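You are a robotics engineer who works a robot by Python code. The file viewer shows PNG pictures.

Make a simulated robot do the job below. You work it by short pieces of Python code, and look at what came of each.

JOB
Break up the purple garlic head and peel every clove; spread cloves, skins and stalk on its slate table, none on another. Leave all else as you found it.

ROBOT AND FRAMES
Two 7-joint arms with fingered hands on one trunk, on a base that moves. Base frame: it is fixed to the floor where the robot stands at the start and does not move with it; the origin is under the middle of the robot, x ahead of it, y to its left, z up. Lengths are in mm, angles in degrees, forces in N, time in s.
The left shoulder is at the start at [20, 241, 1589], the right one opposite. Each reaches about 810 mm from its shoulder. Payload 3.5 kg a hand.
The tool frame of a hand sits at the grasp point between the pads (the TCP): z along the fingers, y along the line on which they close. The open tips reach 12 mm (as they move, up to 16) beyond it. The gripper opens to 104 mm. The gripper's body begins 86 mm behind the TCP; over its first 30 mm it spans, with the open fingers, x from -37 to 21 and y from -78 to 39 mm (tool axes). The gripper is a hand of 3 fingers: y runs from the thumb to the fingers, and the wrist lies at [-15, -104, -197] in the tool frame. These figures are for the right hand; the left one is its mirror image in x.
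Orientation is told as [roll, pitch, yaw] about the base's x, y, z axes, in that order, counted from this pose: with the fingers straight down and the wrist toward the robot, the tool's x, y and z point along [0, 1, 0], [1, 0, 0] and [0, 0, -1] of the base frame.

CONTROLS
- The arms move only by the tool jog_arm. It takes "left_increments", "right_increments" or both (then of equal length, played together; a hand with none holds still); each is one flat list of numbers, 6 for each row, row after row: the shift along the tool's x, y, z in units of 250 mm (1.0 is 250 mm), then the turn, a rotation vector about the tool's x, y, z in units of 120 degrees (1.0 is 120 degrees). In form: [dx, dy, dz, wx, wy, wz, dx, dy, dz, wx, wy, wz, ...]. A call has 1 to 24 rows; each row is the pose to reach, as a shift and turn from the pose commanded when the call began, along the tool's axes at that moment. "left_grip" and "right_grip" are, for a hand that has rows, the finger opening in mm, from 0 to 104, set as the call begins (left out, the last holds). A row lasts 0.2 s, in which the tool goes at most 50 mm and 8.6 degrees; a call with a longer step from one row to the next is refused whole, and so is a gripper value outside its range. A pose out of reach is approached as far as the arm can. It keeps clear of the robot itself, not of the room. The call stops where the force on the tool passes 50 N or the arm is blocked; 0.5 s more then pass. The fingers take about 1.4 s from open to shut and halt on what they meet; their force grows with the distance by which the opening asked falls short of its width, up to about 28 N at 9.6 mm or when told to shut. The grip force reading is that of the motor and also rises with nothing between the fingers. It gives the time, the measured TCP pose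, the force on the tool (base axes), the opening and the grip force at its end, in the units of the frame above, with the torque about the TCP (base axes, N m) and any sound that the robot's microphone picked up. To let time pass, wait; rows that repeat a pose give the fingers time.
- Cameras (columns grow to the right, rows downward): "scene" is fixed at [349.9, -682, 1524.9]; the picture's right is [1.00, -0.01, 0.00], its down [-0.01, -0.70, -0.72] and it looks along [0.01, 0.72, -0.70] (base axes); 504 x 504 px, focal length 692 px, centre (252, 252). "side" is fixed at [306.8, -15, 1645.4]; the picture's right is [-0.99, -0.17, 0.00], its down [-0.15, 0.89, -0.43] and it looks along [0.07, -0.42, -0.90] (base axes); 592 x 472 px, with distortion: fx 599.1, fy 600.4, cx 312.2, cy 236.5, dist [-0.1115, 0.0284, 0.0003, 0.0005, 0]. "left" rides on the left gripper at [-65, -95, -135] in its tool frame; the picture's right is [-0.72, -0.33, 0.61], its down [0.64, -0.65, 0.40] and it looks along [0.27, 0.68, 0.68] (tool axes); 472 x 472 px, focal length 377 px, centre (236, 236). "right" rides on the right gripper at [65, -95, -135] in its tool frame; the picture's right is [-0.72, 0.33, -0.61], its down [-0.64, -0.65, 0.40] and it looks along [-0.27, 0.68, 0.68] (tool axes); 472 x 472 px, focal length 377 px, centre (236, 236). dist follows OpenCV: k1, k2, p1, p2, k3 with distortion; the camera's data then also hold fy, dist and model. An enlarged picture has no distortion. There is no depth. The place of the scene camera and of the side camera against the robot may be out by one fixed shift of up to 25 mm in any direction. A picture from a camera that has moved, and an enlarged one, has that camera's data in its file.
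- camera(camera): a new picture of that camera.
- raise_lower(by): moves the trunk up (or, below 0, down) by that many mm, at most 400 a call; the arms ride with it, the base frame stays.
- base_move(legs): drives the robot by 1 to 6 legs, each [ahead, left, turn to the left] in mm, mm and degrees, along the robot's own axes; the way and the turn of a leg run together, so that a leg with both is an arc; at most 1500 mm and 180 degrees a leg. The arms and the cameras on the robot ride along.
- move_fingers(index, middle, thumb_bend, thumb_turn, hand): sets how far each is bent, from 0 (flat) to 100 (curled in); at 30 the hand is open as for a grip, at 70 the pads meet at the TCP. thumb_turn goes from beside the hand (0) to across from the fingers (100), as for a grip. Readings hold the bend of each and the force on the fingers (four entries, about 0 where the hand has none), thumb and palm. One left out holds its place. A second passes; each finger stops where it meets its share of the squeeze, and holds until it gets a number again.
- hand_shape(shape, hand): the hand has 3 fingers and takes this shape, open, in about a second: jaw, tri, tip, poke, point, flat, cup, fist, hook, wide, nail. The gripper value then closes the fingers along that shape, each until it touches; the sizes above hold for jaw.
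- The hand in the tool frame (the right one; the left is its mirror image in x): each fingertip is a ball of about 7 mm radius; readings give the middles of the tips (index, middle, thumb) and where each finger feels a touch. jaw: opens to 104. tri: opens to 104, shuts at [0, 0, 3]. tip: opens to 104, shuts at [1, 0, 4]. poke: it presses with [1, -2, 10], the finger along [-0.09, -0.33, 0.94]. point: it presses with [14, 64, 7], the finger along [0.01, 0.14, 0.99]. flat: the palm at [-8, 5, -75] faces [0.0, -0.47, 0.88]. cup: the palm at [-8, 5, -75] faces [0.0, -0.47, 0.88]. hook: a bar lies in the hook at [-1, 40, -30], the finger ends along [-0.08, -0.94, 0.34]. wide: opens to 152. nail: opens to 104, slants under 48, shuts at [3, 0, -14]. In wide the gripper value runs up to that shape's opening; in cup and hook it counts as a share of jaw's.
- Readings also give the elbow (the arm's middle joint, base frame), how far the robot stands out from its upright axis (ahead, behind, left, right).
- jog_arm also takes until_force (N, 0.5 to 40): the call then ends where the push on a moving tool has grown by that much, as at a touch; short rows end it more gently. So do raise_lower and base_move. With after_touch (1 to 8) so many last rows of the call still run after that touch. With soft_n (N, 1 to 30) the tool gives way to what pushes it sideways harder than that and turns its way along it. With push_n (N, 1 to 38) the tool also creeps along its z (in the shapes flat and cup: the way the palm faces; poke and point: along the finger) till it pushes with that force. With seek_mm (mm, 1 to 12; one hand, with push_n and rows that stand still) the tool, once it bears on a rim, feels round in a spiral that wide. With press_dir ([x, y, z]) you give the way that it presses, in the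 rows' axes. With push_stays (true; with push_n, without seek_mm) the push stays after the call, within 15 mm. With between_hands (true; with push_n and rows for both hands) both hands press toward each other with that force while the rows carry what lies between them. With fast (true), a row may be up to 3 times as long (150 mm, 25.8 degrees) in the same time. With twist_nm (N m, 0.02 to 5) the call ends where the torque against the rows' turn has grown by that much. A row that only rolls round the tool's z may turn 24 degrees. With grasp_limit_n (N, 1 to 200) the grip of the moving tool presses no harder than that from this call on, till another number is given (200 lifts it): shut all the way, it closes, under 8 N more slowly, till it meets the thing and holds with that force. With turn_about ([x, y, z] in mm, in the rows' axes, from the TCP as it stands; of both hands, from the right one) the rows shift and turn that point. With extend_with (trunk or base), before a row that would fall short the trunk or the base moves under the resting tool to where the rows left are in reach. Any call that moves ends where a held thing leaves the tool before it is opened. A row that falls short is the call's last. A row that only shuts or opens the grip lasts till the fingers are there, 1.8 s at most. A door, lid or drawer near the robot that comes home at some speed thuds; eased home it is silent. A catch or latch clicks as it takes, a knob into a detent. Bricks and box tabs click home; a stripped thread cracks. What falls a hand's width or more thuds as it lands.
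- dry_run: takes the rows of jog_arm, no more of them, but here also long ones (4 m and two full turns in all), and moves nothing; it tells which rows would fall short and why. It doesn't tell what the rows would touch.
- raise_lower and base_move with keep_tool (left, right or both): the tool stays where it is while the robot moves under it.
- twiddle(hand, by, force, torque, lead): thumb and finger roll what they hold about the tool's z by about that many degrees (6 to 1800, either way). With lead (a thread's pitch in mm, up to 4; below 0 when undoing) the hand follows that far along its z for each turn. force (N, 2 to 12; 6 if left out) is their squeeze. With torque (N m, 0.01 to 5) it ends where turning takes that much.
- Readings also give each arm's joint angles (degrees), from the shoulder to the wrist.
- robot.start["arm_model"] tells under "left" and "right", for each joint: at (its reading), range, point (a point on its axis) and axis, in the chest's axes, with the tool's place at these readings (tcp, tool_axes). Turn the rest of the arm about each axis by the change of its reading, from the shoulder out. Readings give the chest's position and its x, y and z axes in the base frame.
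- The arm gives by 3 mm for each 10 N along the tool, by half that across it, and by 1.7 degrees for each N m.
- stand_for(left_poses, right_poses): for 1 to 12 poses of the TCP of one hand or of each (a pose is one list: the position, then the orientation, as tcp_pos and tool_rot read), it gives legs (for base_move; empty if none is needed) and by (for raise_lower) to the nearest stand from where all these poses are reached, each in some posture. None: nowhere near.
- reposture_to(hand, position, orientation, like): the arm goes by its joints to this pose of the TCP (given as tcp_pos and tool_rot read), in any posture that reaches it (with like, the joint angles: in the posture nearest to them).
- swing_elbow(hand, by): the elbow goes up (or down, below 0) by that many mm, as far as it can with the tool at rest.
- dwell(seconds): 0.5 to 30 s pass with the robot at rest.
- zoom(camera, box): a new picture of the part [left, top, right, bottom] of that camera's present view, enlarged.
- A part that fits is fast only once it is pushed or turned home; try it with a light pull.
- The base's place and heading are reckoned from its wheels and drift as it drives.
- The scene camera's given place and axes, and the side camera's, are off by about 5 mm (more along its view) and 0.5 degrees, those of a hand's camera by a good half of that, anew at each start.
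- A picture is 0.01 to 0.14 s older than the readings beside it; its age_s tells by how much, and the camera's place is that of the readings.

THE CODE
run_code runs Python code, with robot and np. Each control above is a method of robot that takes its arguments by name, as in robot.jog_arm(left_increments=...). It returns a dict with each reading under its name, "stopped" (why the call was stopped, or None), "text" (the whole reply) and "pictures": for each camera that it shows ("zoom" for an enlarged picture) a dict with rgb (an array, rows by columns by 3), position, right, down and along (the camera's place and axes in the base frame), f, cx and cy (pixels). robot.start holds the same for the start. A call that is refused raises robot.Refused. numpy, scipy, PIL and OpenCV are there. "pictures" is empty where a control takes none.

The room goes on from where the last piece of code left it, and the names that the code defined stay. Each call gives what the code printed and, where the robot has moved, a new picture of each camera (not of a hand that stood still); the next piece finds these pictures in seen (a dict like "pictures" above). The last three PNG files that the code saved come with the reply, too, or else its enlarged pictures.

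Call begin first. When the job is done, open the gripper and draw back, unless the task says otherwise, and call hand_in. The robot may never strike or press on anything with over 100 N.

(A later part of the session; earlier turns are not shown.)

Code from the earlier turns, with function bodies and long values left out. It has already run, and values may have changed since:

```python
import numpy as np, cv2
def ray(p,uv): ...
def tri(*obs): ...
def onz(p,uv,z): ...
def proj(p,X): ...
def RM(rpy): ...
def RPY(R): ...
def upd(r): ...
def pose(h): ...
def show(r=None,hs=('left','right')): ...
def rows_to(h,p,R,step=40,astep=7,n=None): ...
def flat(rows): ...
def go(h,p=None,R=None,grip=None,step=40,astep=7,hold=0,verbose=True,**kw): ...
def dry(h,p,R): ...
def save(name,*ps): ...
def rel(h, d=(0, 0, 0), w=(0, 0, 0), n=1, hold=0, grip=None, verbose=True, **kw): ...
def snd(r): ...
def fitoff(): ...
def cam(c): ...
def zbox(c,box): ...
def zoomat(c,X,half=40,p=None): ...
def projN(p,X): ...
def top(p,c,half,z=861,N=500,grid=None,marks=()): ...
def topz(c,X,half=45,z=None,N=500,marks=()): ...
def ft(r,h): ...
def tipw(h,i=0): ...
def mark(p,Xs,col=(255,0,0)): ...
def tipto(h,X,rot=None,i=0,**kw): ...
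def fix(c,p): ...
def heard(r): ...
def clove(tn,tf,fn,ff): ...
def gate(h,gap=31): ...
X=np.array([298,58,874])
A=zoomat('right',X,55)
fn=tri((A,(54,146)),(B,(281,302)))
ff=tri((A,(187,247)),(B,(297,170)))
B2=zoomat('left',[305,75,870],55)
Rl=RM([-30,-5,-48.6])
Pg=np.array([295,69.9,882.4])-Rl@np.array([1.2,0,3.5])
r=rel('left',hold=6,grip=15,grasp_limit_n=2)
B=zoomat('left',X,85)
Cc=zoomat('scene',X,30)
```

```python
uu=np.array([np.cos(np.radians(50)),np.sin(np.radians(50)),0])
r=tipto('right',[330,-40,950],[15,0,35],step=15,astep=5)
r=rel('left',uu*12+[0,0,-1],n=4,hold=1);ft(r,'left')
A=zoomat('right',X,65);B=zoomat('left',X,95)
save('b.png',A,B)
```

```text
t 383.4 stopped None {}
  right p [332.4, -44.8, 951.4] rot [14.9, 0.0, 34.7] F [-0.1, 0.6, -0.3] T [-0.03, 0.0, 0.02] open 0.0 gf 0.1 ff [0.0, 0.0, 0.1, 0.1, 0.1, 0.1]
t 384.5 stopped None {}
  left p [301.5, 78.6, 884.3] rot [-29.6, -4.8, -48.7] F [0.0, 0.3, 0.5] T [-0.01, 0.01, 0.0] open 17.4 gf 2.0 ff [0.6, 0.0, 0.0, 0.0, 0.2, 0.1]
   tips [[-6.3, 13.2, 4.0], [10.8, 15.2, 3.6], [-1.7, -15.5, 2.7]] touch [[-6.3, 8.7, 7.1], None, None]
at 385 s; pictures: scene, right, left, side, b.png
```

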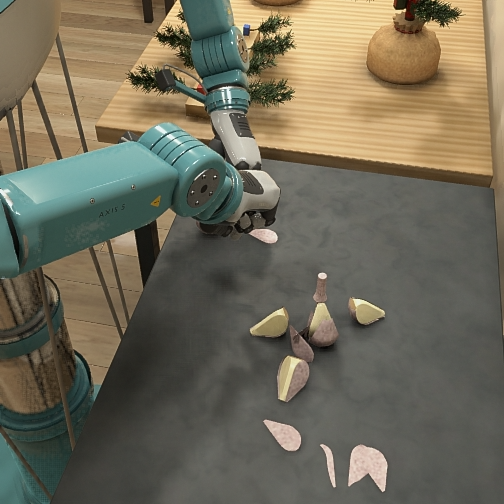

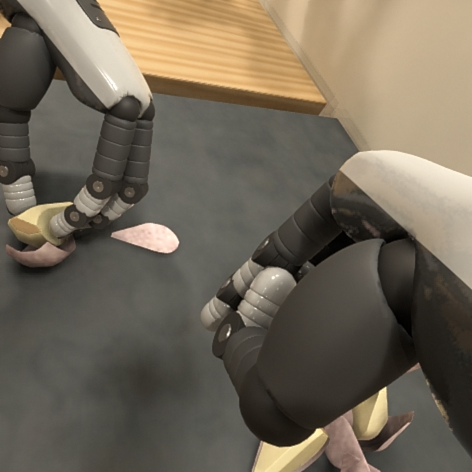

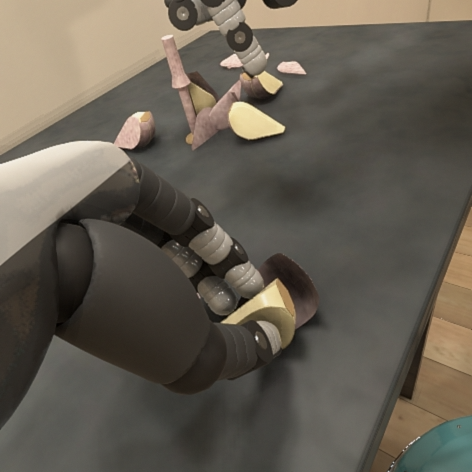

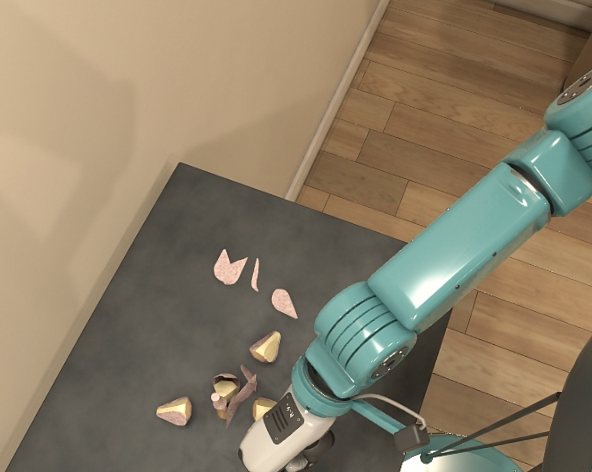

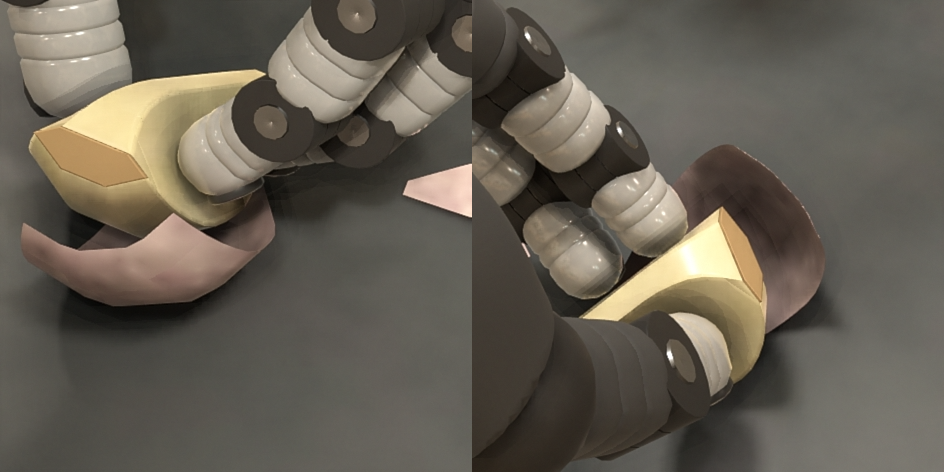

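```python
print(tri((A,(174,214)),(B,(253,146))),tri((A,(22,224)),(B,(354,262))))
print('flesh',tri((A,(145,180)),(B,(251,208))),tri((A,(35,133)),(B,(290,303))))
print(tri((A,(100,247)),(B,(310,190))))
save('b.png',top(A,[295,62],40,866),top(B,[295,62],40,866),top(A,[295,62],40,888),top(B,[295,62],40,888))
```

```text
(array([291.9,  51.9, 895.3]), array([1.4, 1.4])) (array([271.8,  64.3, 882. ]), array([0.2, 0.2]))
flesh (array([290.4,  62.5, 890. ]), array([0.6, 0.6])) (array([278.6,  78.5, 886.2]), array([0.5, 0.5]))
(array([281.3,  53.7, 887.3]), array([1.1, 1.1]))
at 385 s; pictures: b.png
```

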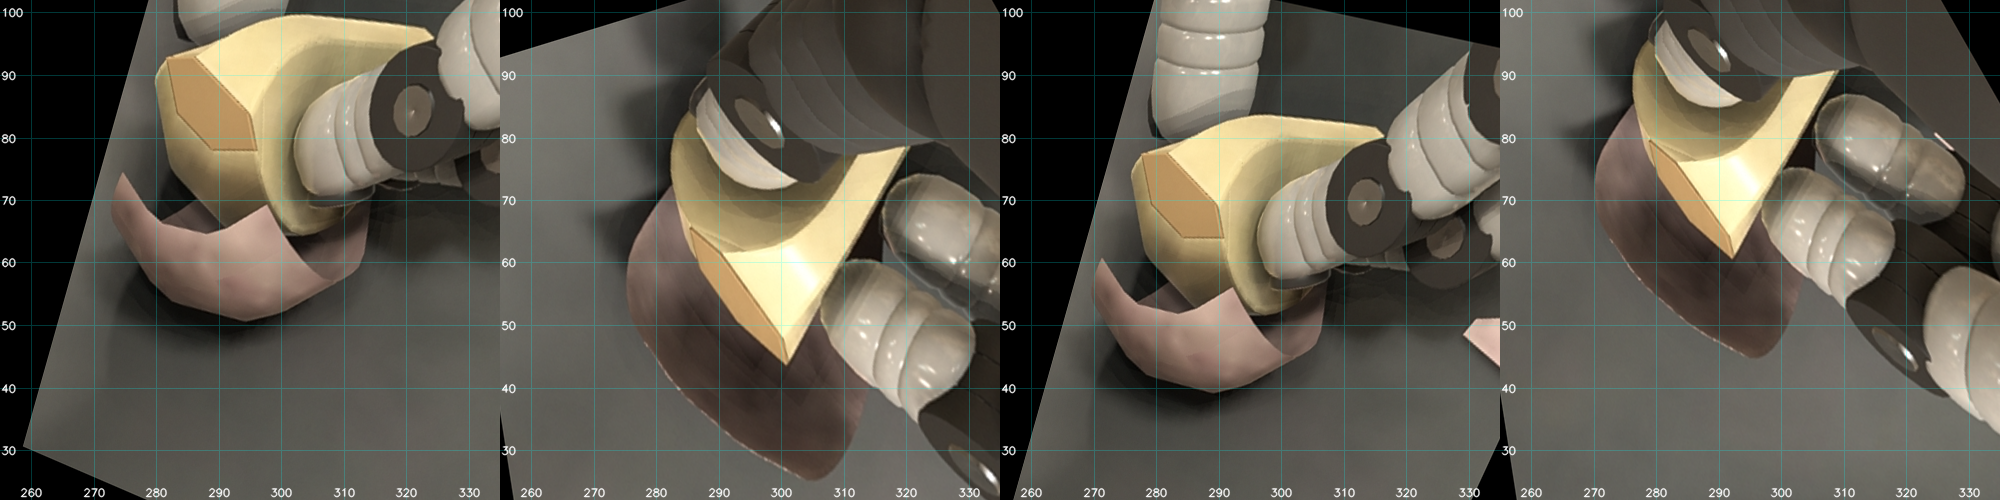

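```python
uu=np.array([np.cos(np.radians(55)),np.sin(np.radians(55)),0])
r=rel('left',[0,0,-1],n=1,hold=1,grip=12,grasp_limit_n=2)
r=rel('left',uu*16,n=4,hold=1);ft(r,'left')
X=np.array([305,78,874])
A=zoomat('right',X,65);B=zoomat('left',X,105)
save('b.png',A,B)
```

```text
t 385.1 stopped None {}
  left p [302.3, 78.0, 883.6] rot [-29.6, -5.0, -48.8] F [0.0, -0.5, 0.4] T [0.03, 0.02, 0.0] open 17.4 gf 1.7 ff [0.9, 0.1, 0.1, 0.0, 0.3, 0.0]
t 386.2 stopped stopped in row 4 (left hand): the held thing left the tool; the commanded pose is now the measured one {}
  left p [307.7, 86.6, 883.1] rot [-29.6, -4.9, -48.8] F [-0.3, -0.6, 0.4] T [-0.01, 0.02, -0.01] open 17.2 gf 2.2 ff [0.2, 0.0, 0.0, 0.0, 0.0, 0.0]
   tips [[-6.0, 12.7, 3.8], [11.4, 16.4, 3.8], [-1.7, -14.7, 2.4]] touch [[-5.3, 7.1, 7.2], None, None]
at 386 s; pictures: scene, left, side, b.png
```

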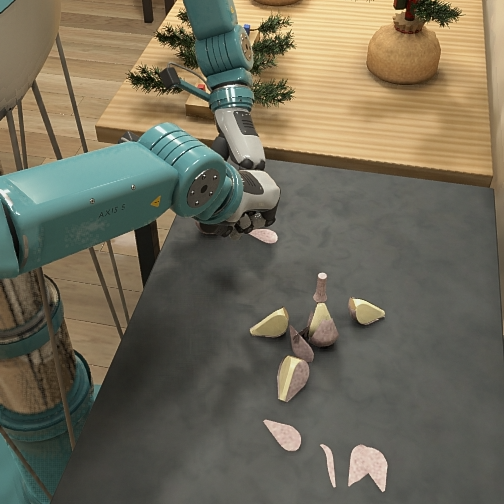

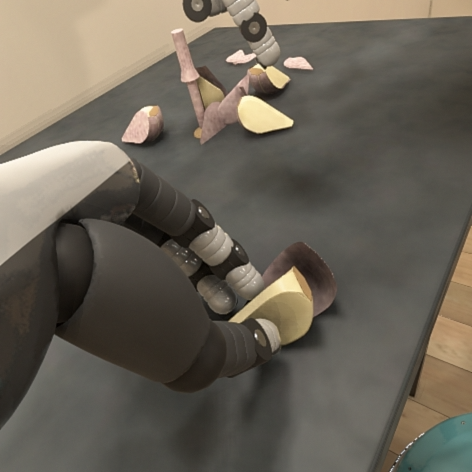

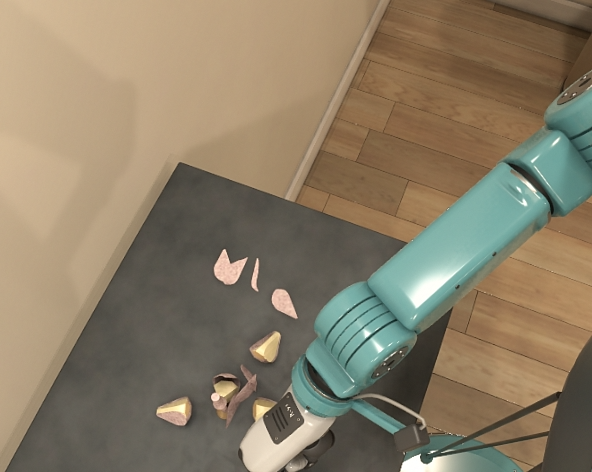

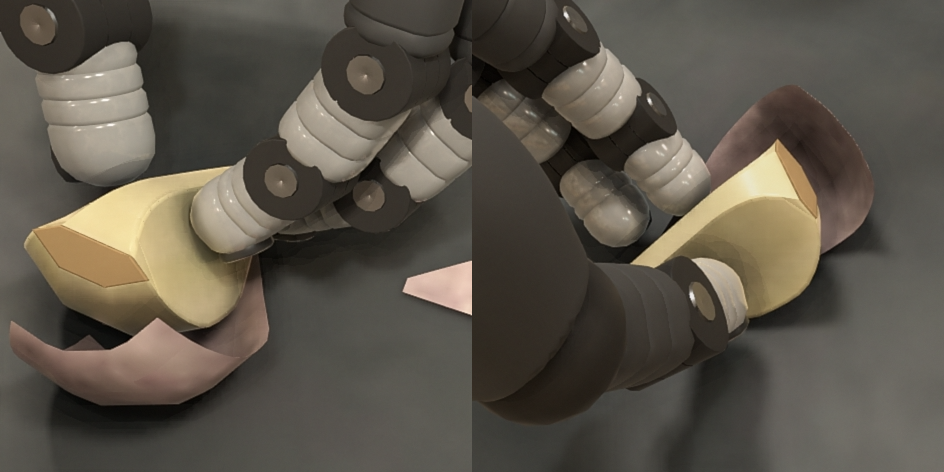

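```python
print('flesh',tri((A,(147,281)),(B,(306,140))),tri((A,(33,232)),(B,(346,218))),'skin',tri((A,(100,350)),(B,(360,122))),tri((A,(158,319)),(B,(320,86))),tri((A,(11,321)),(B,(402,185))))
r=rel('left',[0,0,-2],n=2,hold=1,grip=8,grasp_limit_n=2);ft(r,'left')
r=tipto('right',[283,45,925],[22,0,5],step=12,astep=4,hold=1)
r=tipto('right',[281.5,60.5,903],[22,0,5],step=5,hold=2);print(tipw('right'))
A=zoomat('right',[285,68,885],80);B=zoomat('left',[285,68,885],90)
save('b.png',A,B)
```

```text
flesh (array([291.2,  61.8, 890. ]), array([1.3, 1.3])) (array([278.9,  77.5, 887.5]), array([1.3, 1.3])) skin (array([281.7,  52.5, 887.6]), array([1.8, 1.8])) (array([289.9,  51.1, 895.4]), array([2., 2.])) (array([271.4,  64. , 883.5]), array([1., 1.]))
t 387.0 stopped None {}
  left p [308.0, 87.8, 882.4] rot [-29.6, -5.0, -48.8] F [0.7, -0.6, 1.5] T [0.05, 0.0, 0.01] open 16.2 gf 1.8 ff [1.2, 0.1, 0.0, 0.1, 0.0, 0.1]
   tips [[-6.0, 12.7, 3.8], [10.6, 15.3, 3.0], [-1.3, -13.9, 2.1]] touch [[-6.5, 6.1, 7.0], None, None]
t 389.3 stopped None {}
  right p [282.9, 42.6, 928.9] rot [22.0, 0.0, 5.1] F [0.9, 0.9, -0.1] T [0.0, 0.02, 0.02] open 0.0 gf 0.1 ff [0.0, 0.0, 0.0, 0.0, 0.1, 0.0]
t 391.3 stopped None {}
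  right p [279.8, 55.0, 905.1] rot [22.0, -0.1, 4.6] F [0.4, 0.2, 0.0] T [0.01, -0.01, -0.04] open 0.0 gf 0.0 ff [0.0, 0.1, 0.0, 0.1, 0.0, 0.0]
[280.2  58.9 902.6]
at 391 s; pictures: scene, right, left, side, b.png
```

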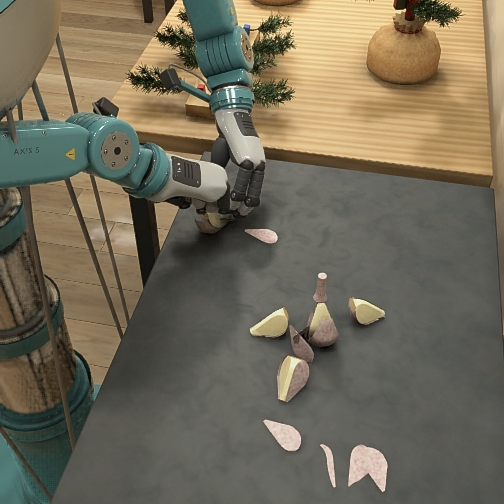

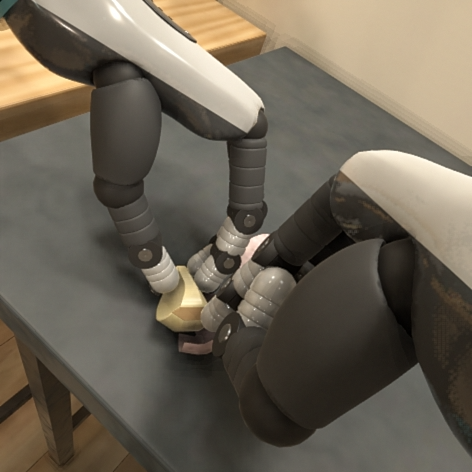

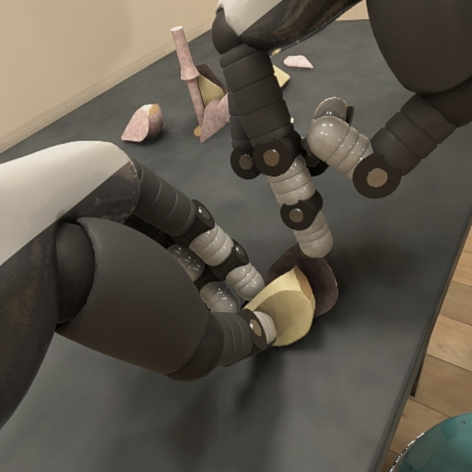

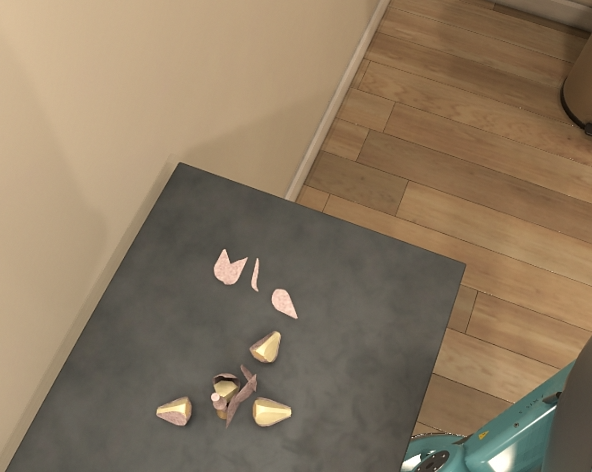

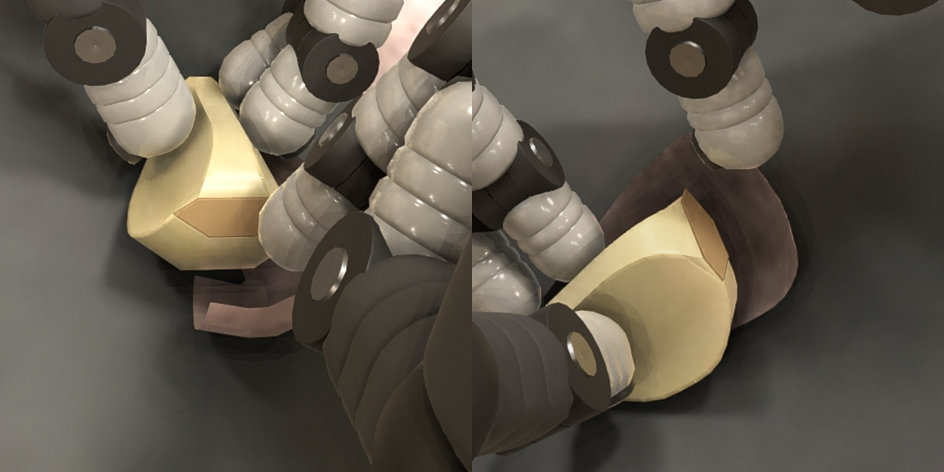

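```python
r=rel('right',(1.5,2,-10),n=4,hold=1,until_force=2.5);ft(r,'right');print(tipw('right'))
r=rel('right',(0,-2,-9),n=4,hold=1,until_force=2.5);ft(r,'right');print(tipw('right'))
A=zoomat('right',[285,60,880],80);B=zoomat('left',[285,60,880],90)
save('a.png',A,B)
r=rel('right',(-2,-18,0),n=6,hold=1);ft(r,'right');show(r,'left')
A=zoomat('right',[285,55,880],90);B=zoomat('left',[285,55,880],100)
save('b.png',A,B)
```

```text
t 392.5 stopped None {}
  right p [282.1, 58.5, 895.8] rot [22.0, -0.1, 4.6] F [0.9, -0.4, 0.4] T [0.01, 0.0, 0.0] open 0.0 gf 0.1 ff [0.0, 0.0, 0.0, 0.0, 0.0, 0.1]
   tips [[2.6, 0.7, 3.8], [-9.3, -3.2, -47.0], [5.6, -3.2, -41.2]] touch None
[282.5  62.4 893.3]
t 393.7 stopped None {}
  right p [281.0, 56.4, 886.9] rot [22.0, 0.0, 4.6] F [0.5, 0.5, -0.3] T [0.01, 0.03, 0.0] open 0.0 gf 0.2 ff [0.3, 0.1, 0.1, 0.1, 0.0, 0.0]
   tips [[2.3, -1.8, 1.5], [-9.3, -3.2, -47.0], [5.6, -3.2, -41.2]] touch None
[279.   58.9 886.4]
t 395.3 stopped None {}
  right p [280.4, 38.0, 887.3] rot [22.0, -0.1, 4.6] F [-0.2, -0.6, 0.0] T [0.02, 0.03, -0.01] open 0.0 gf 0.0 ff [0.0, 0.0, 0.0, 0.1, 0.1, 0.0]
   tips [[3.3, 0.1, 2.5], [-9.3, -3.2, -47.0], [5.6, -3.2, -41.2]] touch None
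t 395.3 stopped None {}
  left p [307.8, 88.0, 882.2] rot [-29.6, -4.9, -48.8] F [0.3, 0.0, 0.3] T [-0.02, -0.01, 0.01] open 8.9 gf 1.7 ff [0.5, 0.1, 0.1, 0.0, 0.4, 0.0]
at 395 s; pictures: scene, right, side, a.png, b.png
```

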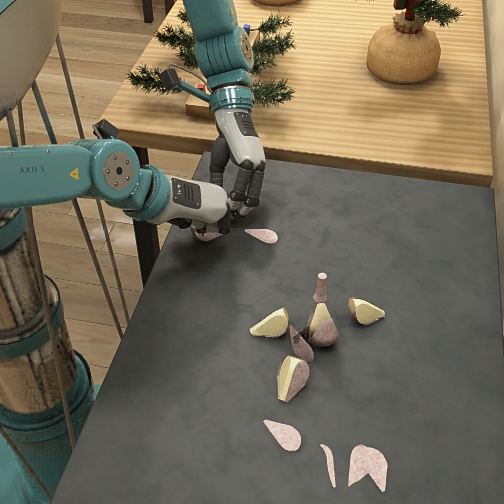

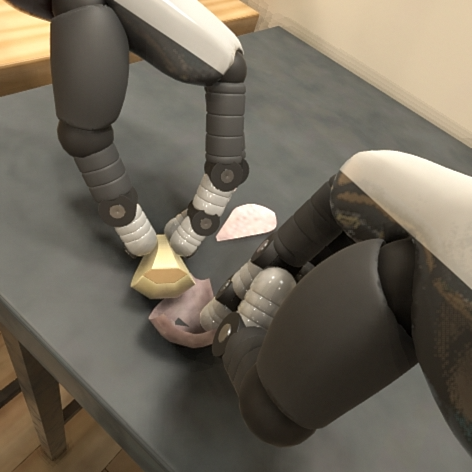

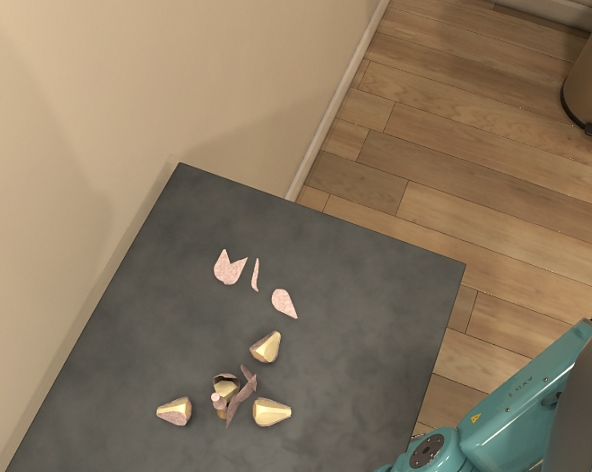

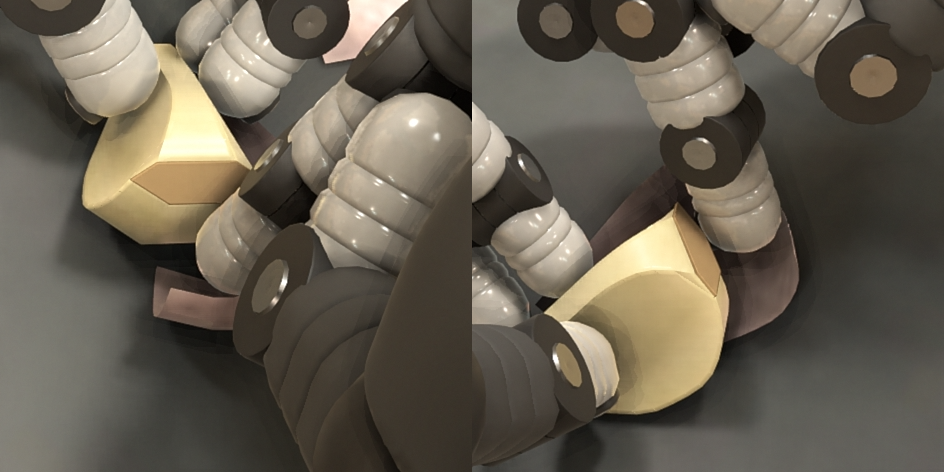

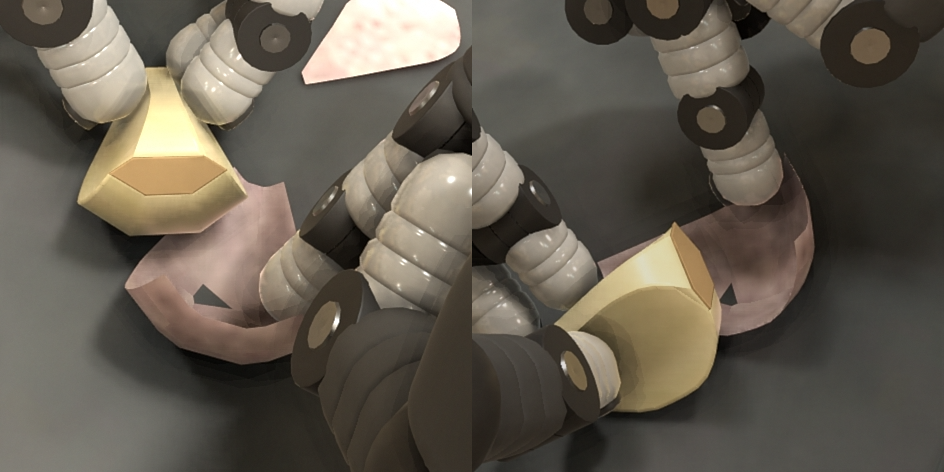

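```python
r=rel('right',(0,4,-11),n=4,hold=1,until_force=2.5);ft(r,'right');print(tipw('right'))
r=rel('right',(8,-45,0),n=9,hold=1);ft(r,'right')
r=rel('left',[0,0,1],hold=4,grip=36)
r=rel('left',[5,8,45],n=5)
r=rel('right',(0,5,4),n=2)
r=rel('right',(0,0,55),n=6)
r=go('left',[340,150,960],[0,0,-35],step=15,astep=5,hold=1)
r=go('right',[330,-130,990],[0,0,20],step=20,astep=5,hold=1)
save('b.png',top(cam('left'),[320,30],90,862))
```

```text
t 396.6 stopped None {}
  right p [280.4, 41.7, 874.8] rot [22.0, -0.1, 4.6] F [0.0, 0.1, 0.5] T [-0.01, -0.01, 0.0] open 0.0 gf 0.1 ff [0.0, 0.0, 0.0, 0.0, 0.0, 0.0]
   tips [[3.3, 0.1, 2.5], [-9.3, -3.2, -47.0], [5.6, -3.2, -41.2]] touch None
[280.2  45.7 873.7]
t 398.8 stopped None {}
  right p [286.8, -2.0, 875.2] rot [22.0, -0.1, 4.6] F [0.1, 0.3, -0.4] T [0.02, 0.0, 0.01] open 0.0 gf 0.2 ff [0.0, 0.1, 0.1, 0.0, 0.1, 0.1]
   tips [[3.3, 0.1, 2.5], [-9.3, -3.2, -47.0], [5.6, -3.2, -41.2]] touch None
t 399.9 stopped None {}
  left p [307.3, 86.6, 882.2] rot [-29.6, -4.9, -48.8] F [0.6, 0.3, -0.3] T [-0.02, -0.02, 0.0] open 34.8 gf 0.0 ff [0.0, 0.1, 0.0, 0.1, 0.0, 0.0]
t 401.4 stopped None {}
  left p [311.4, 95.2, 927.4] rot [-29.6, -4.9, -48.8] F [-0.4, 0.4, 0.0] T [0.03, 0.0, -0.02] open 34.8 gf 0.0 ff [0.0, 0.0, 0.0, 0.0, 0.0, 0.0]
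t 402.1 stopped None {}
  right p [288.1, 1.1, 878.6] rot [22.0, 0.0, 4.6] F [0.2, 0.5, -0.4] T [0.05, -0.02, 0.0] open 0.0 gf 0.1 ff [0.1, 0.1, 0.0, 0.0, 0.0, 0.0]
t 403.7 stopped None {}
  right p [285.7, 2.5, 935.1] rot [22.0, 0.0, 4.6] F [0.1, -0.4, -0.4] T [0.04, -0.03, 0.01] open 0.0 gf 0.0 ff [0.0, 0.0, 0.0, 0.0, 0.0, 0.1]
t 405.5 stopped None {}
  left p [340.9, 150.4, 960.1] rot [0.2, 0.0, -34.8] F [-0.3, 0.1, 0.6] T [0.02, -0.03, 0.02] open 34.8 gf 0.0 ff [0.0, 0.0, 0.1, 0.0, 0.0, 0.0]
t 407.4 stopped None {}
  right p [332.7, -130.1, 990.4] rot [0.0, 0.2, 20.1] F [0.0, 0.7, -0.6] T [0.03, 0.01, -0.01] open 0.0 gf 0.0 ff [0.0, 0.0, 0.0, 0.0, 0.0, 0.0]
at 407 s; pictures: scene, right, left, side, b.png
```

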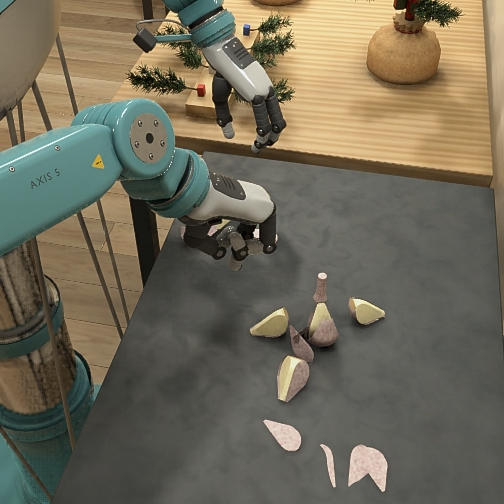

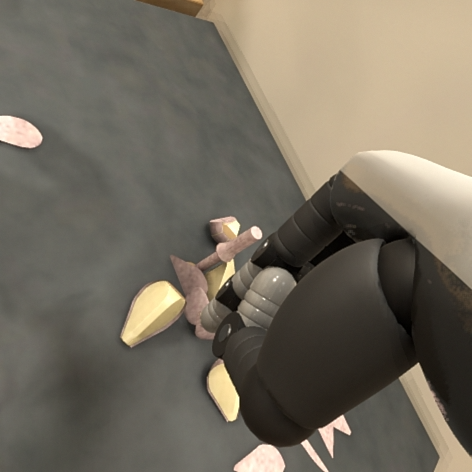

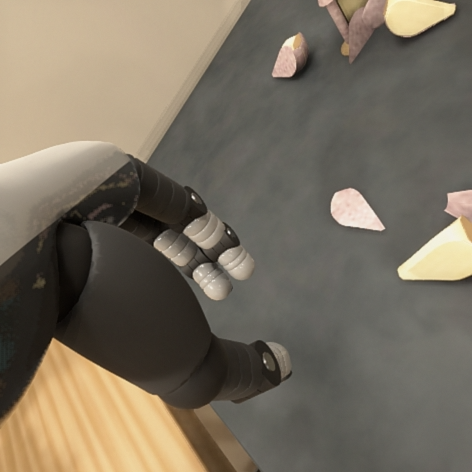

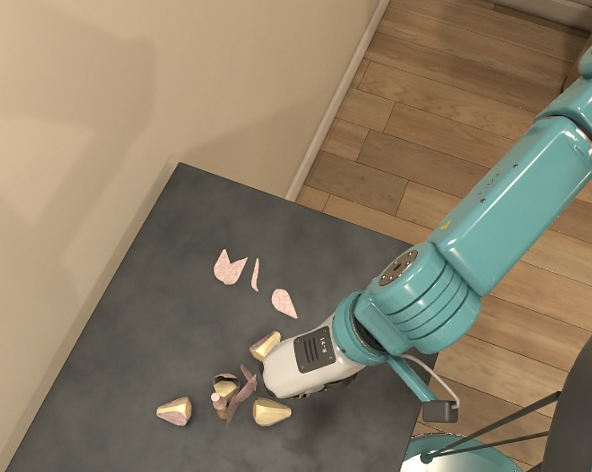

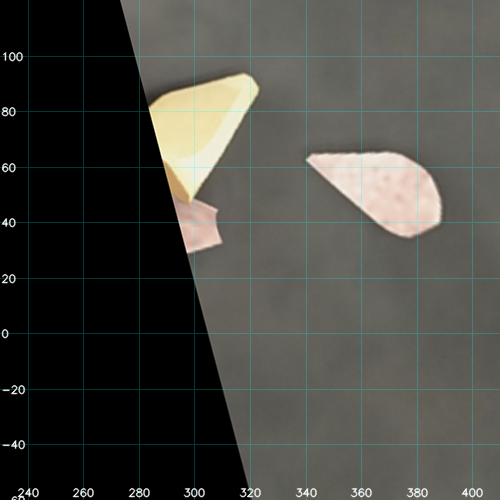

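```python
r=go('right',[280,-380,1060],[0,0,10],step=30,astep=5,hold=1)
r=go('left',[310,130,960],[0,0,-45],step=15,astep=5,hold=1)
X=np.array([295,50,870])
save('b.png',topz('left',X,60,866),topz('scene',X,60,866))
```

```text
t 409.6 stopped None {}
  right p [280.4, -380.3, 1058.5] rot [0.4, -0.2, 10.1] F [-0.1, 0.9, -0.8] T [0.02, -0.01, -0.01] open 0.0 gf 0.2 ff [0.1, 0.1, 0.1, 0.0, 0.0, 0.0]
t 410.9 stopped None {}
  left p [309.4, 130.5, 960.3] rot [-0.1, -0.1, -45.1] F [0.9, 0.7, 0.1] T [-0.01, 0.03, -0.01] open 34.8 gf 0.2 ff [0.0, 0.1, 0.0, 0.0, 0.0, 0.0]
at 411 s; pictures: scene, right, left, side, b.png
```

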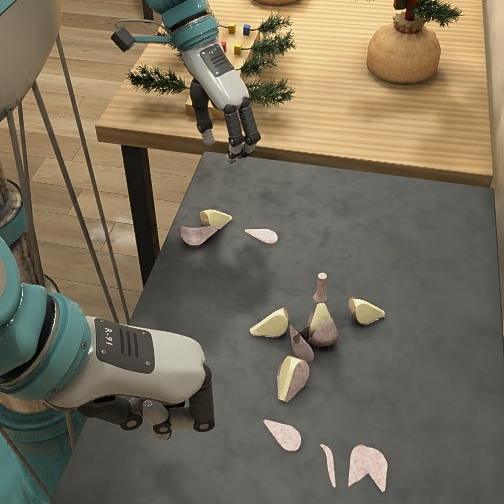

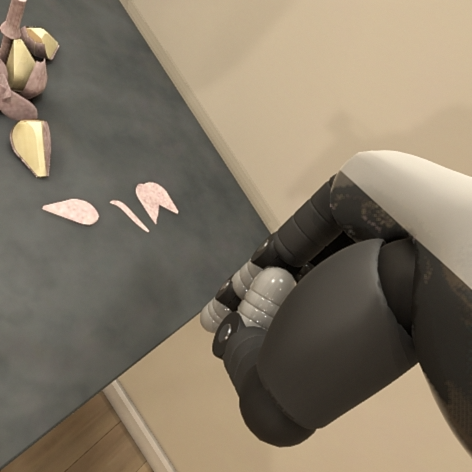

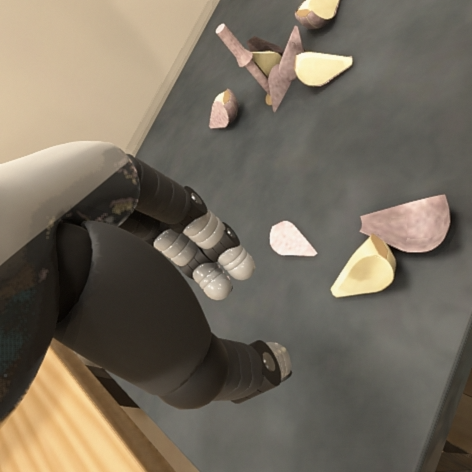

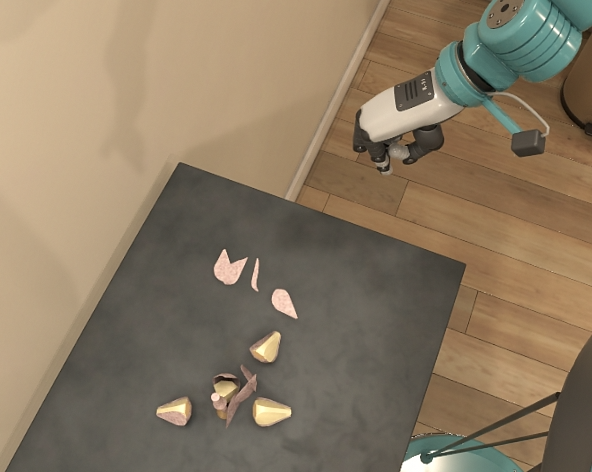

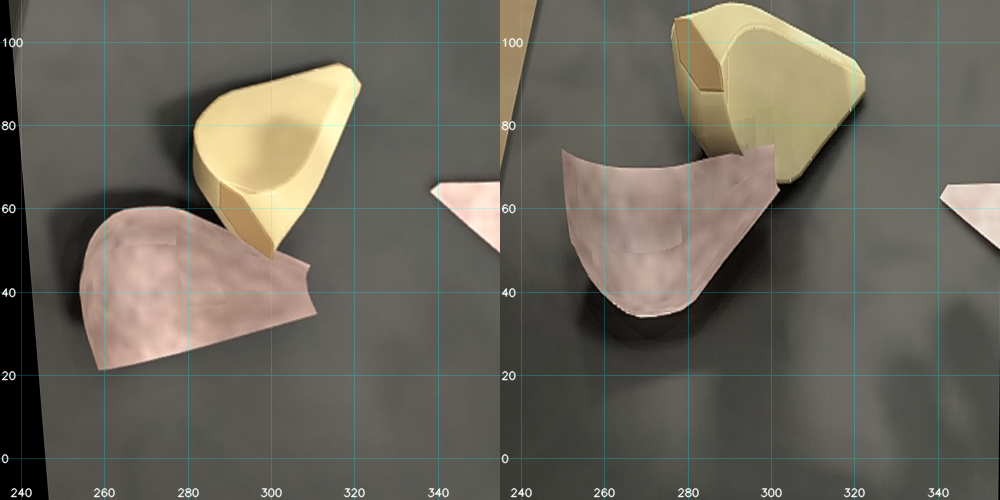

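```python
r=rel('left',(0,0,15),n=1,grasp_limit_n=200,verbose=False)
r=upd(robot.hand_shape(shape='point',hand='left'));r=upd(robot.dwell(seconds=1));ft(r,'left')
r=tipto('left',[273,46,915],[0,-10,-60],step=15,astep=5,hold=2)
r=tipto('left',[273,46,880],[0,-10,-60],step=7,hold=2);print(tipw('left'))
r=rel('left',(0,0,-16),n=10,until_force=1.5);ft(r,'left');print(tipw('left'))
B=zoomat('left',[275,45,868],70);Cc=zoomat('scene',[275,45,868],30)
save('b.png',B,Cc)
```

```text
tips [[-12.8, 62.7, 0.5], [10.3, -6.8, -58.2], [-17.1, 30.6, -26.7]] touch None
t 416.0 stopped None {}
  left p [253.3, 106.5, 905.0] rot [0.1, -10.1, -60.2] F [-0.5, 0.4, -0.4] T [0.03, -0.02, -0.04] open 0.0 gf 0.0 ff [0.0, 0.0, 0.0, 0.0, 0.0, 0.1]
t 417.7 stopped None {}
  left p [254.3, 104.6, 869.5] rot [0.1, -10.0, -60.1] F [0.0, -1.2, 0.6] T [0.02, 0.02, 0.0] open 0.0 gf 0.1 ff [0.0, 0.0, 0.0, 0.1, 0.1, 0.0]
[272.5  44.5 880.6]
t 420.4 stopped stopped in row 10 (left hand): the force on the tool changed by as much as was asked; the commanded pose now lies on the row's line, as far along as the tool got {}
  left p [254.4, 105.9, 854.5] rot [0.0, -10.1, -60.1] F [0.4, 0.6, 0.7] T [-0.05, 0.03, 0.02] open 0.0 gf 0.1 ff [0.7, 0.0, 0.1, 0.1, 0.0, 0.1]
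   tips [[-14.2, 63.1, -0.2], [10.3, -6.8, -58.2], [-17.1, 30.6, -26.7]] touch [[-13.4, 61.7, 6.1], None, None]
[273.   45.  865.8]
at 420 s; pictures: scene, left, side, b.png
```

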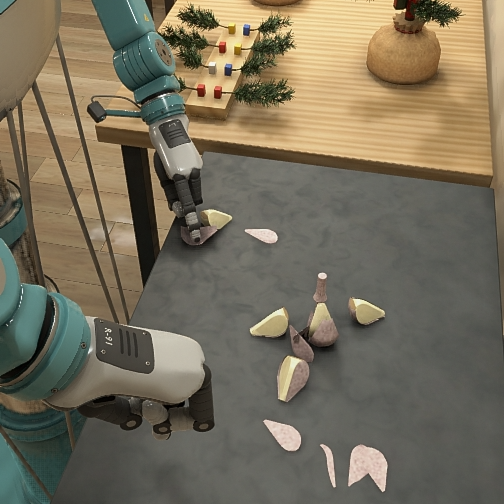

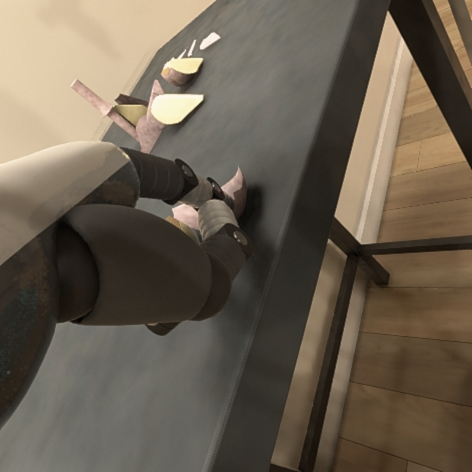

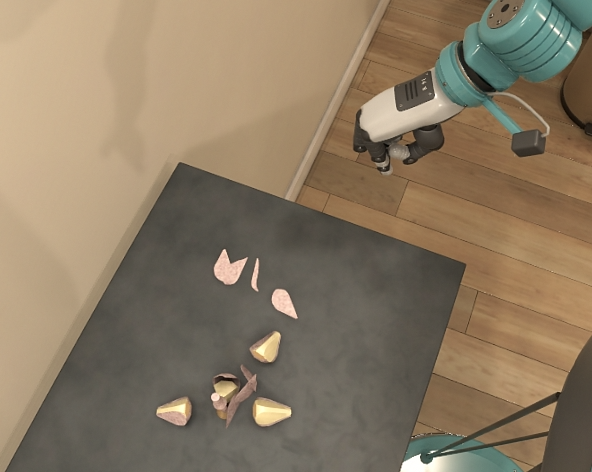

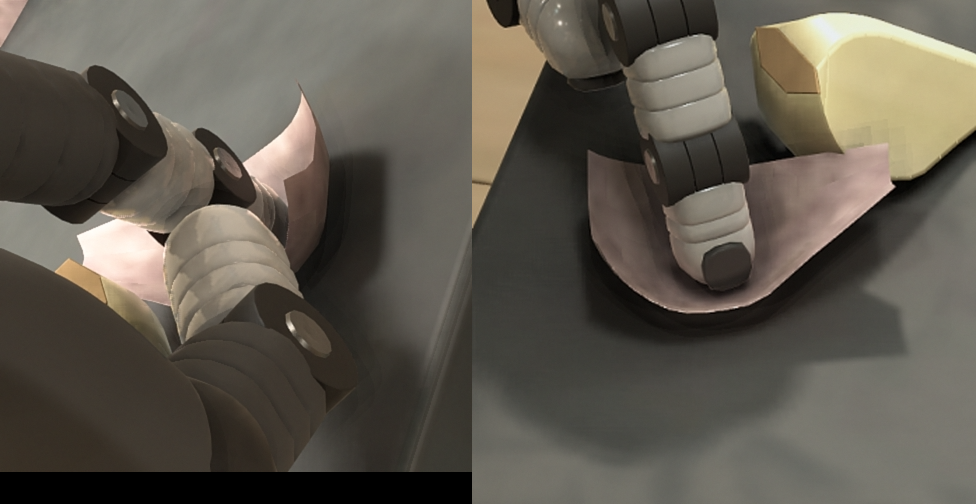

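```python
r=rel('left',(0,0,-0.7),n=1,hold=1)
r=rel('left',(0,-30,0),n=6);ft(r,'left')
r=rel('left',(12,-30,0),n=6,hold=1);ft(r,'left')
r=rel('left',(0,0,45),n=6,hold=1)
X=np.array([295,20,870])
save('b.png',topz('scene',X,90,866))
```

```text
t 420.9 stopped None {}
  left p [254.7, 105.8, 854.0] rot [0.0, -10.2, -59.9] F [-0.5, 0.5, 0.8] T [-0.12, -0.03, 0.03] open 96.1 gf 0.1 ff [1.5, 0.0, 0.0, 0.0, 0.0, 0.0]
t 422.5 stopped None {}
  left p [253.8, 75.0, 855.6] rot [0.0, -10.2, -59.9] F [-0.5, 0.0, 0.4] T [-0.07, -0.04, 0.01] open 0.0 gf 0.1 ff [1.4, 0.0, 0.1, 0.0, 0.0, 0.0]
   tips [[-13.4, 64.5, 0.6], [10.3, -6.8, -58.2], [-17.1, 30.6, -26.7]] touch [[-14.3, 62.5, 6.1], None, None]
t 424.3 stopped None {}
  left p [266.9, 46.4, 854.4] rot [0.0, -10.3, -59.9] F [-0.4, 1.5, 1.9] T [-0.09, -0.05, 0.0] open 95.8 gf 0.1 ff [1.9, 0.1, 0.0, 0.1, 0.0, 0.0]
   tips [[-14.3, 61.4, 0.4], [10.3, -6.8, -58.2], [-17.1, 30.6, -26.7]] touch [[-14.5, 61.1, 4.6], None, None]
t 425.9 stopped None {}
  left p [267.1, 45.5, 899.1] rot [0.1, -10.1, -59.9] F [0.3, -0.8, 0.8] T [0.0, 0.0, 0.0] open 0.2 gf 0.0 ff [0.1, 0.1, 0.1, 0.0, 0.0, 0.0]
at 426 s; pictures: scene, left, side, b.png
```

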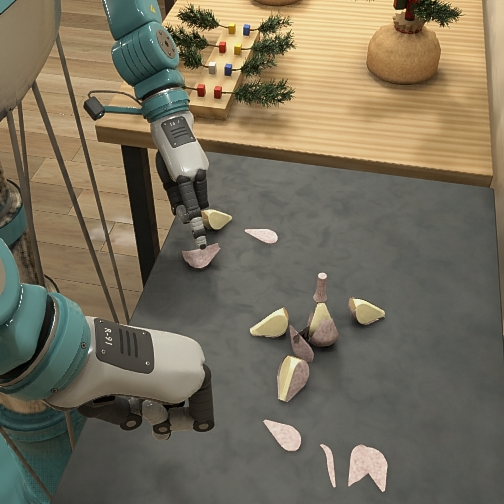

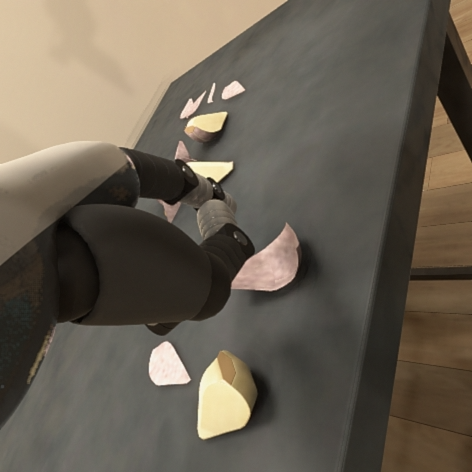

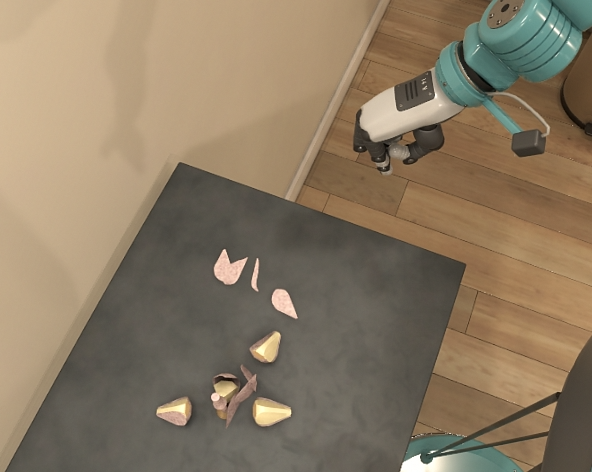

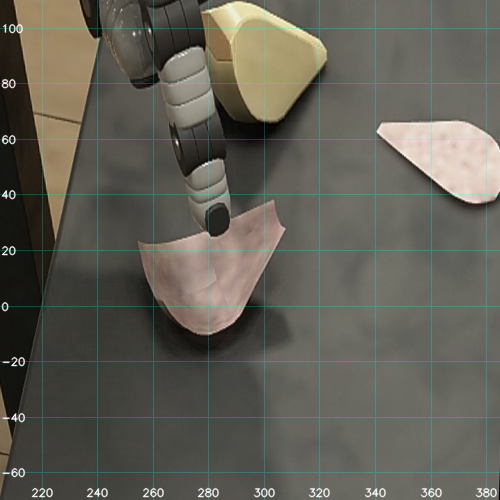

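```python
r=rel('left',(20,10,60),n=4)
r=upd(robot.hand_shape(shape='jaw',hand='left'))
r=go('left',[380,40,985],[0,0,-50],grip=50,step=20,astep=5,hold=1)
r=upd(robot.hand_shape(shape='jaw',hand='right'))
X=np.array([374,-120,874])
A=zoomat('side',X,30);B=zoomat('left',X,40);Cc=zoomat('scene',X,28)
save('a.png',A,B,Cc)
save('b.png',top(A,X,40,875),top(Cc,X,40,875))
```

```text
t 427.0 stopped None {}
  left p [286.9, 56.9, 960.1] rot [0.0, -9.9, -60.1] F [1.4, 1.0, 0.2] T [-0.01, -0.03, -0.02] open 0.2 gf 0.2 ff [0.1, 0.0, 0.1, 0.0, 0.0, 0.0]
t 429.4 stopped None {}
  left p [380.3, 39.7, 984.1] rot [0.1, -0.2, -49.6] F [0.1, 0.1, 0.4] T [-0.03, 0.08, 0.03] open 45.9 gf 0.1 ff [0.0, 0.1, 0.1, 0.0, 0.0, 0.0]
at 431 s; pictures: scene, right, left, side, a.png, b.png
```

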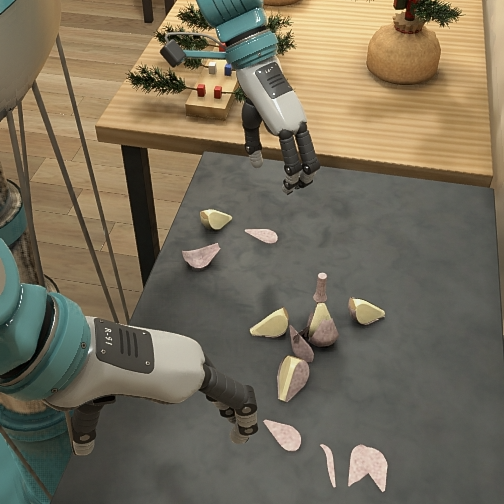

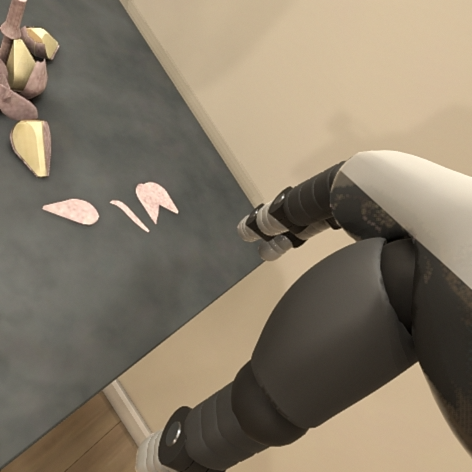

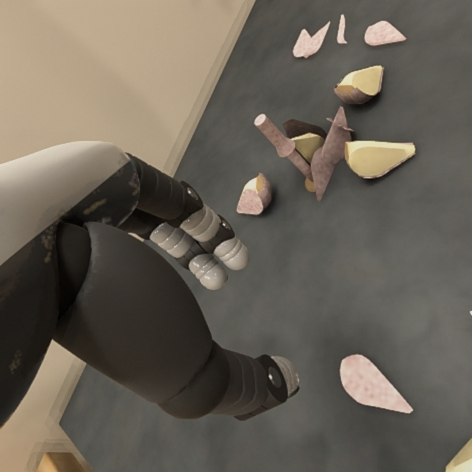

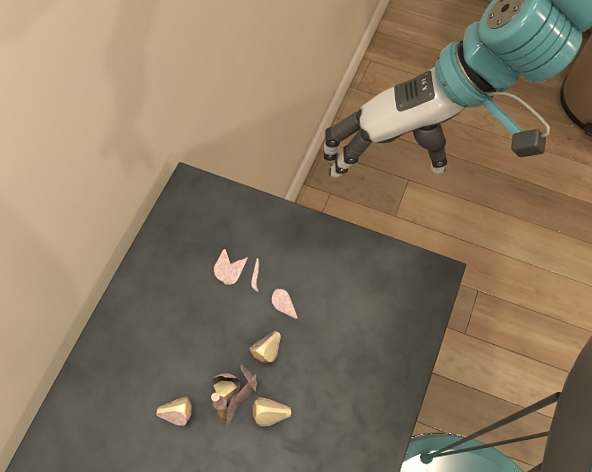

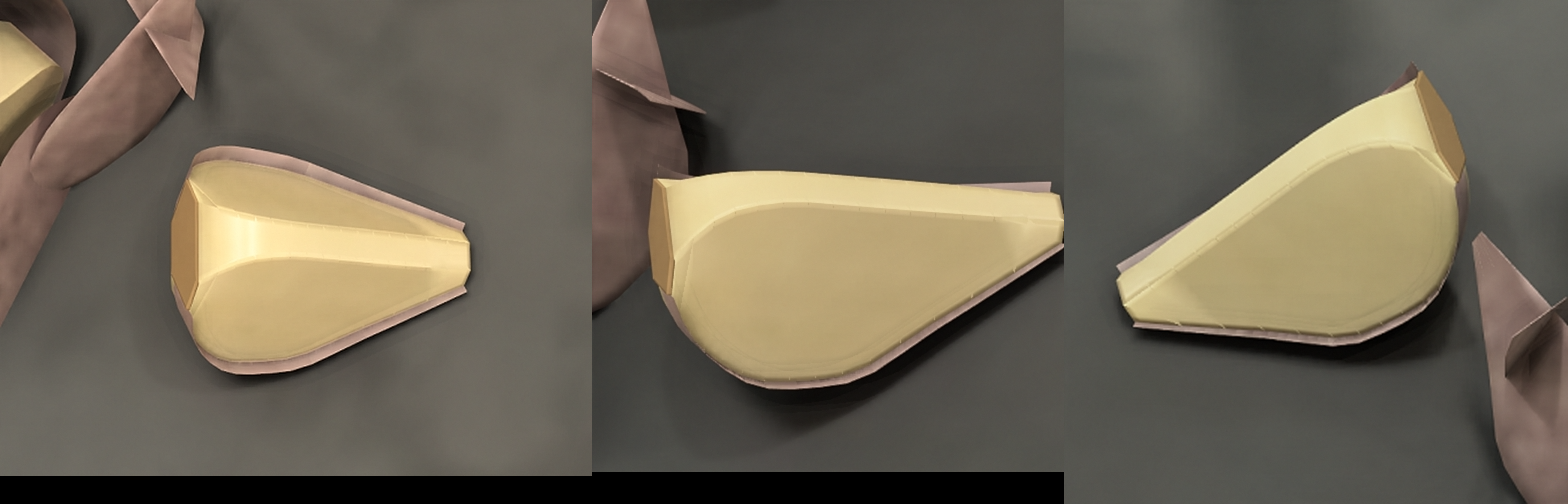

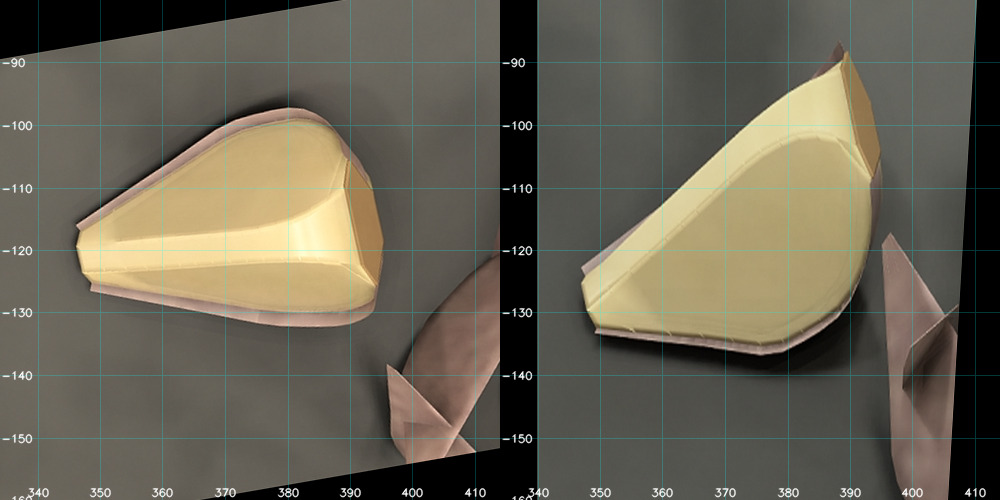

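```python
p=cam('scene'); s=cam('side')
save('a.png',p,s)
print(pose('left'),pose('right'))
```

```text
(array([380.3,  39.6, 983.5]), array([[ 0.8,  0.6,  0. ],
       [ 0.6, -0.8, -0. ],
       [ 0. ,  0. , -1. ]])) (array([ 280.5, -380. , 1058.4]), array([[-0.2,  1. ,  0. ],
       [ 1. ,  0.2,  0. ],
       [ 0. ,  0. , -1. ]]))
at 431 s; pictures: a.png
```

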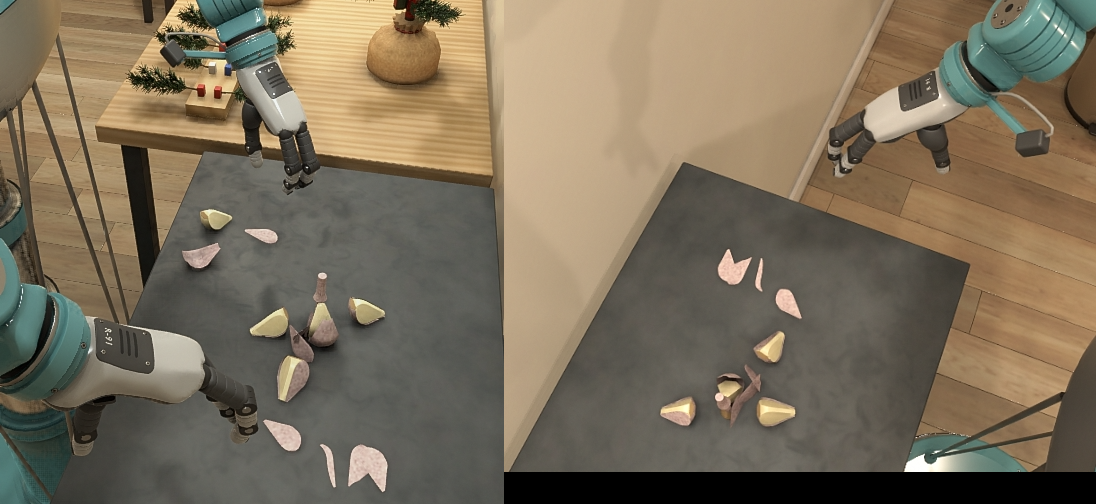

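```python
a=zoomat('scene',[410,-140,885],75); b=zoomat('side',[410,-140,885],75)
save('a.png',a,b)
save('b.png',topz('scene',[410,-140,876],110,N=560),topz('side',[410,-140,876],110,N=560))
a=zoomat('scene',[300,40,875],50); 
save('c.png',a,zoomat('side',[440,-290,862],55))
```

```text
at 431 s; pictures: a.png, b.png, c.png
```

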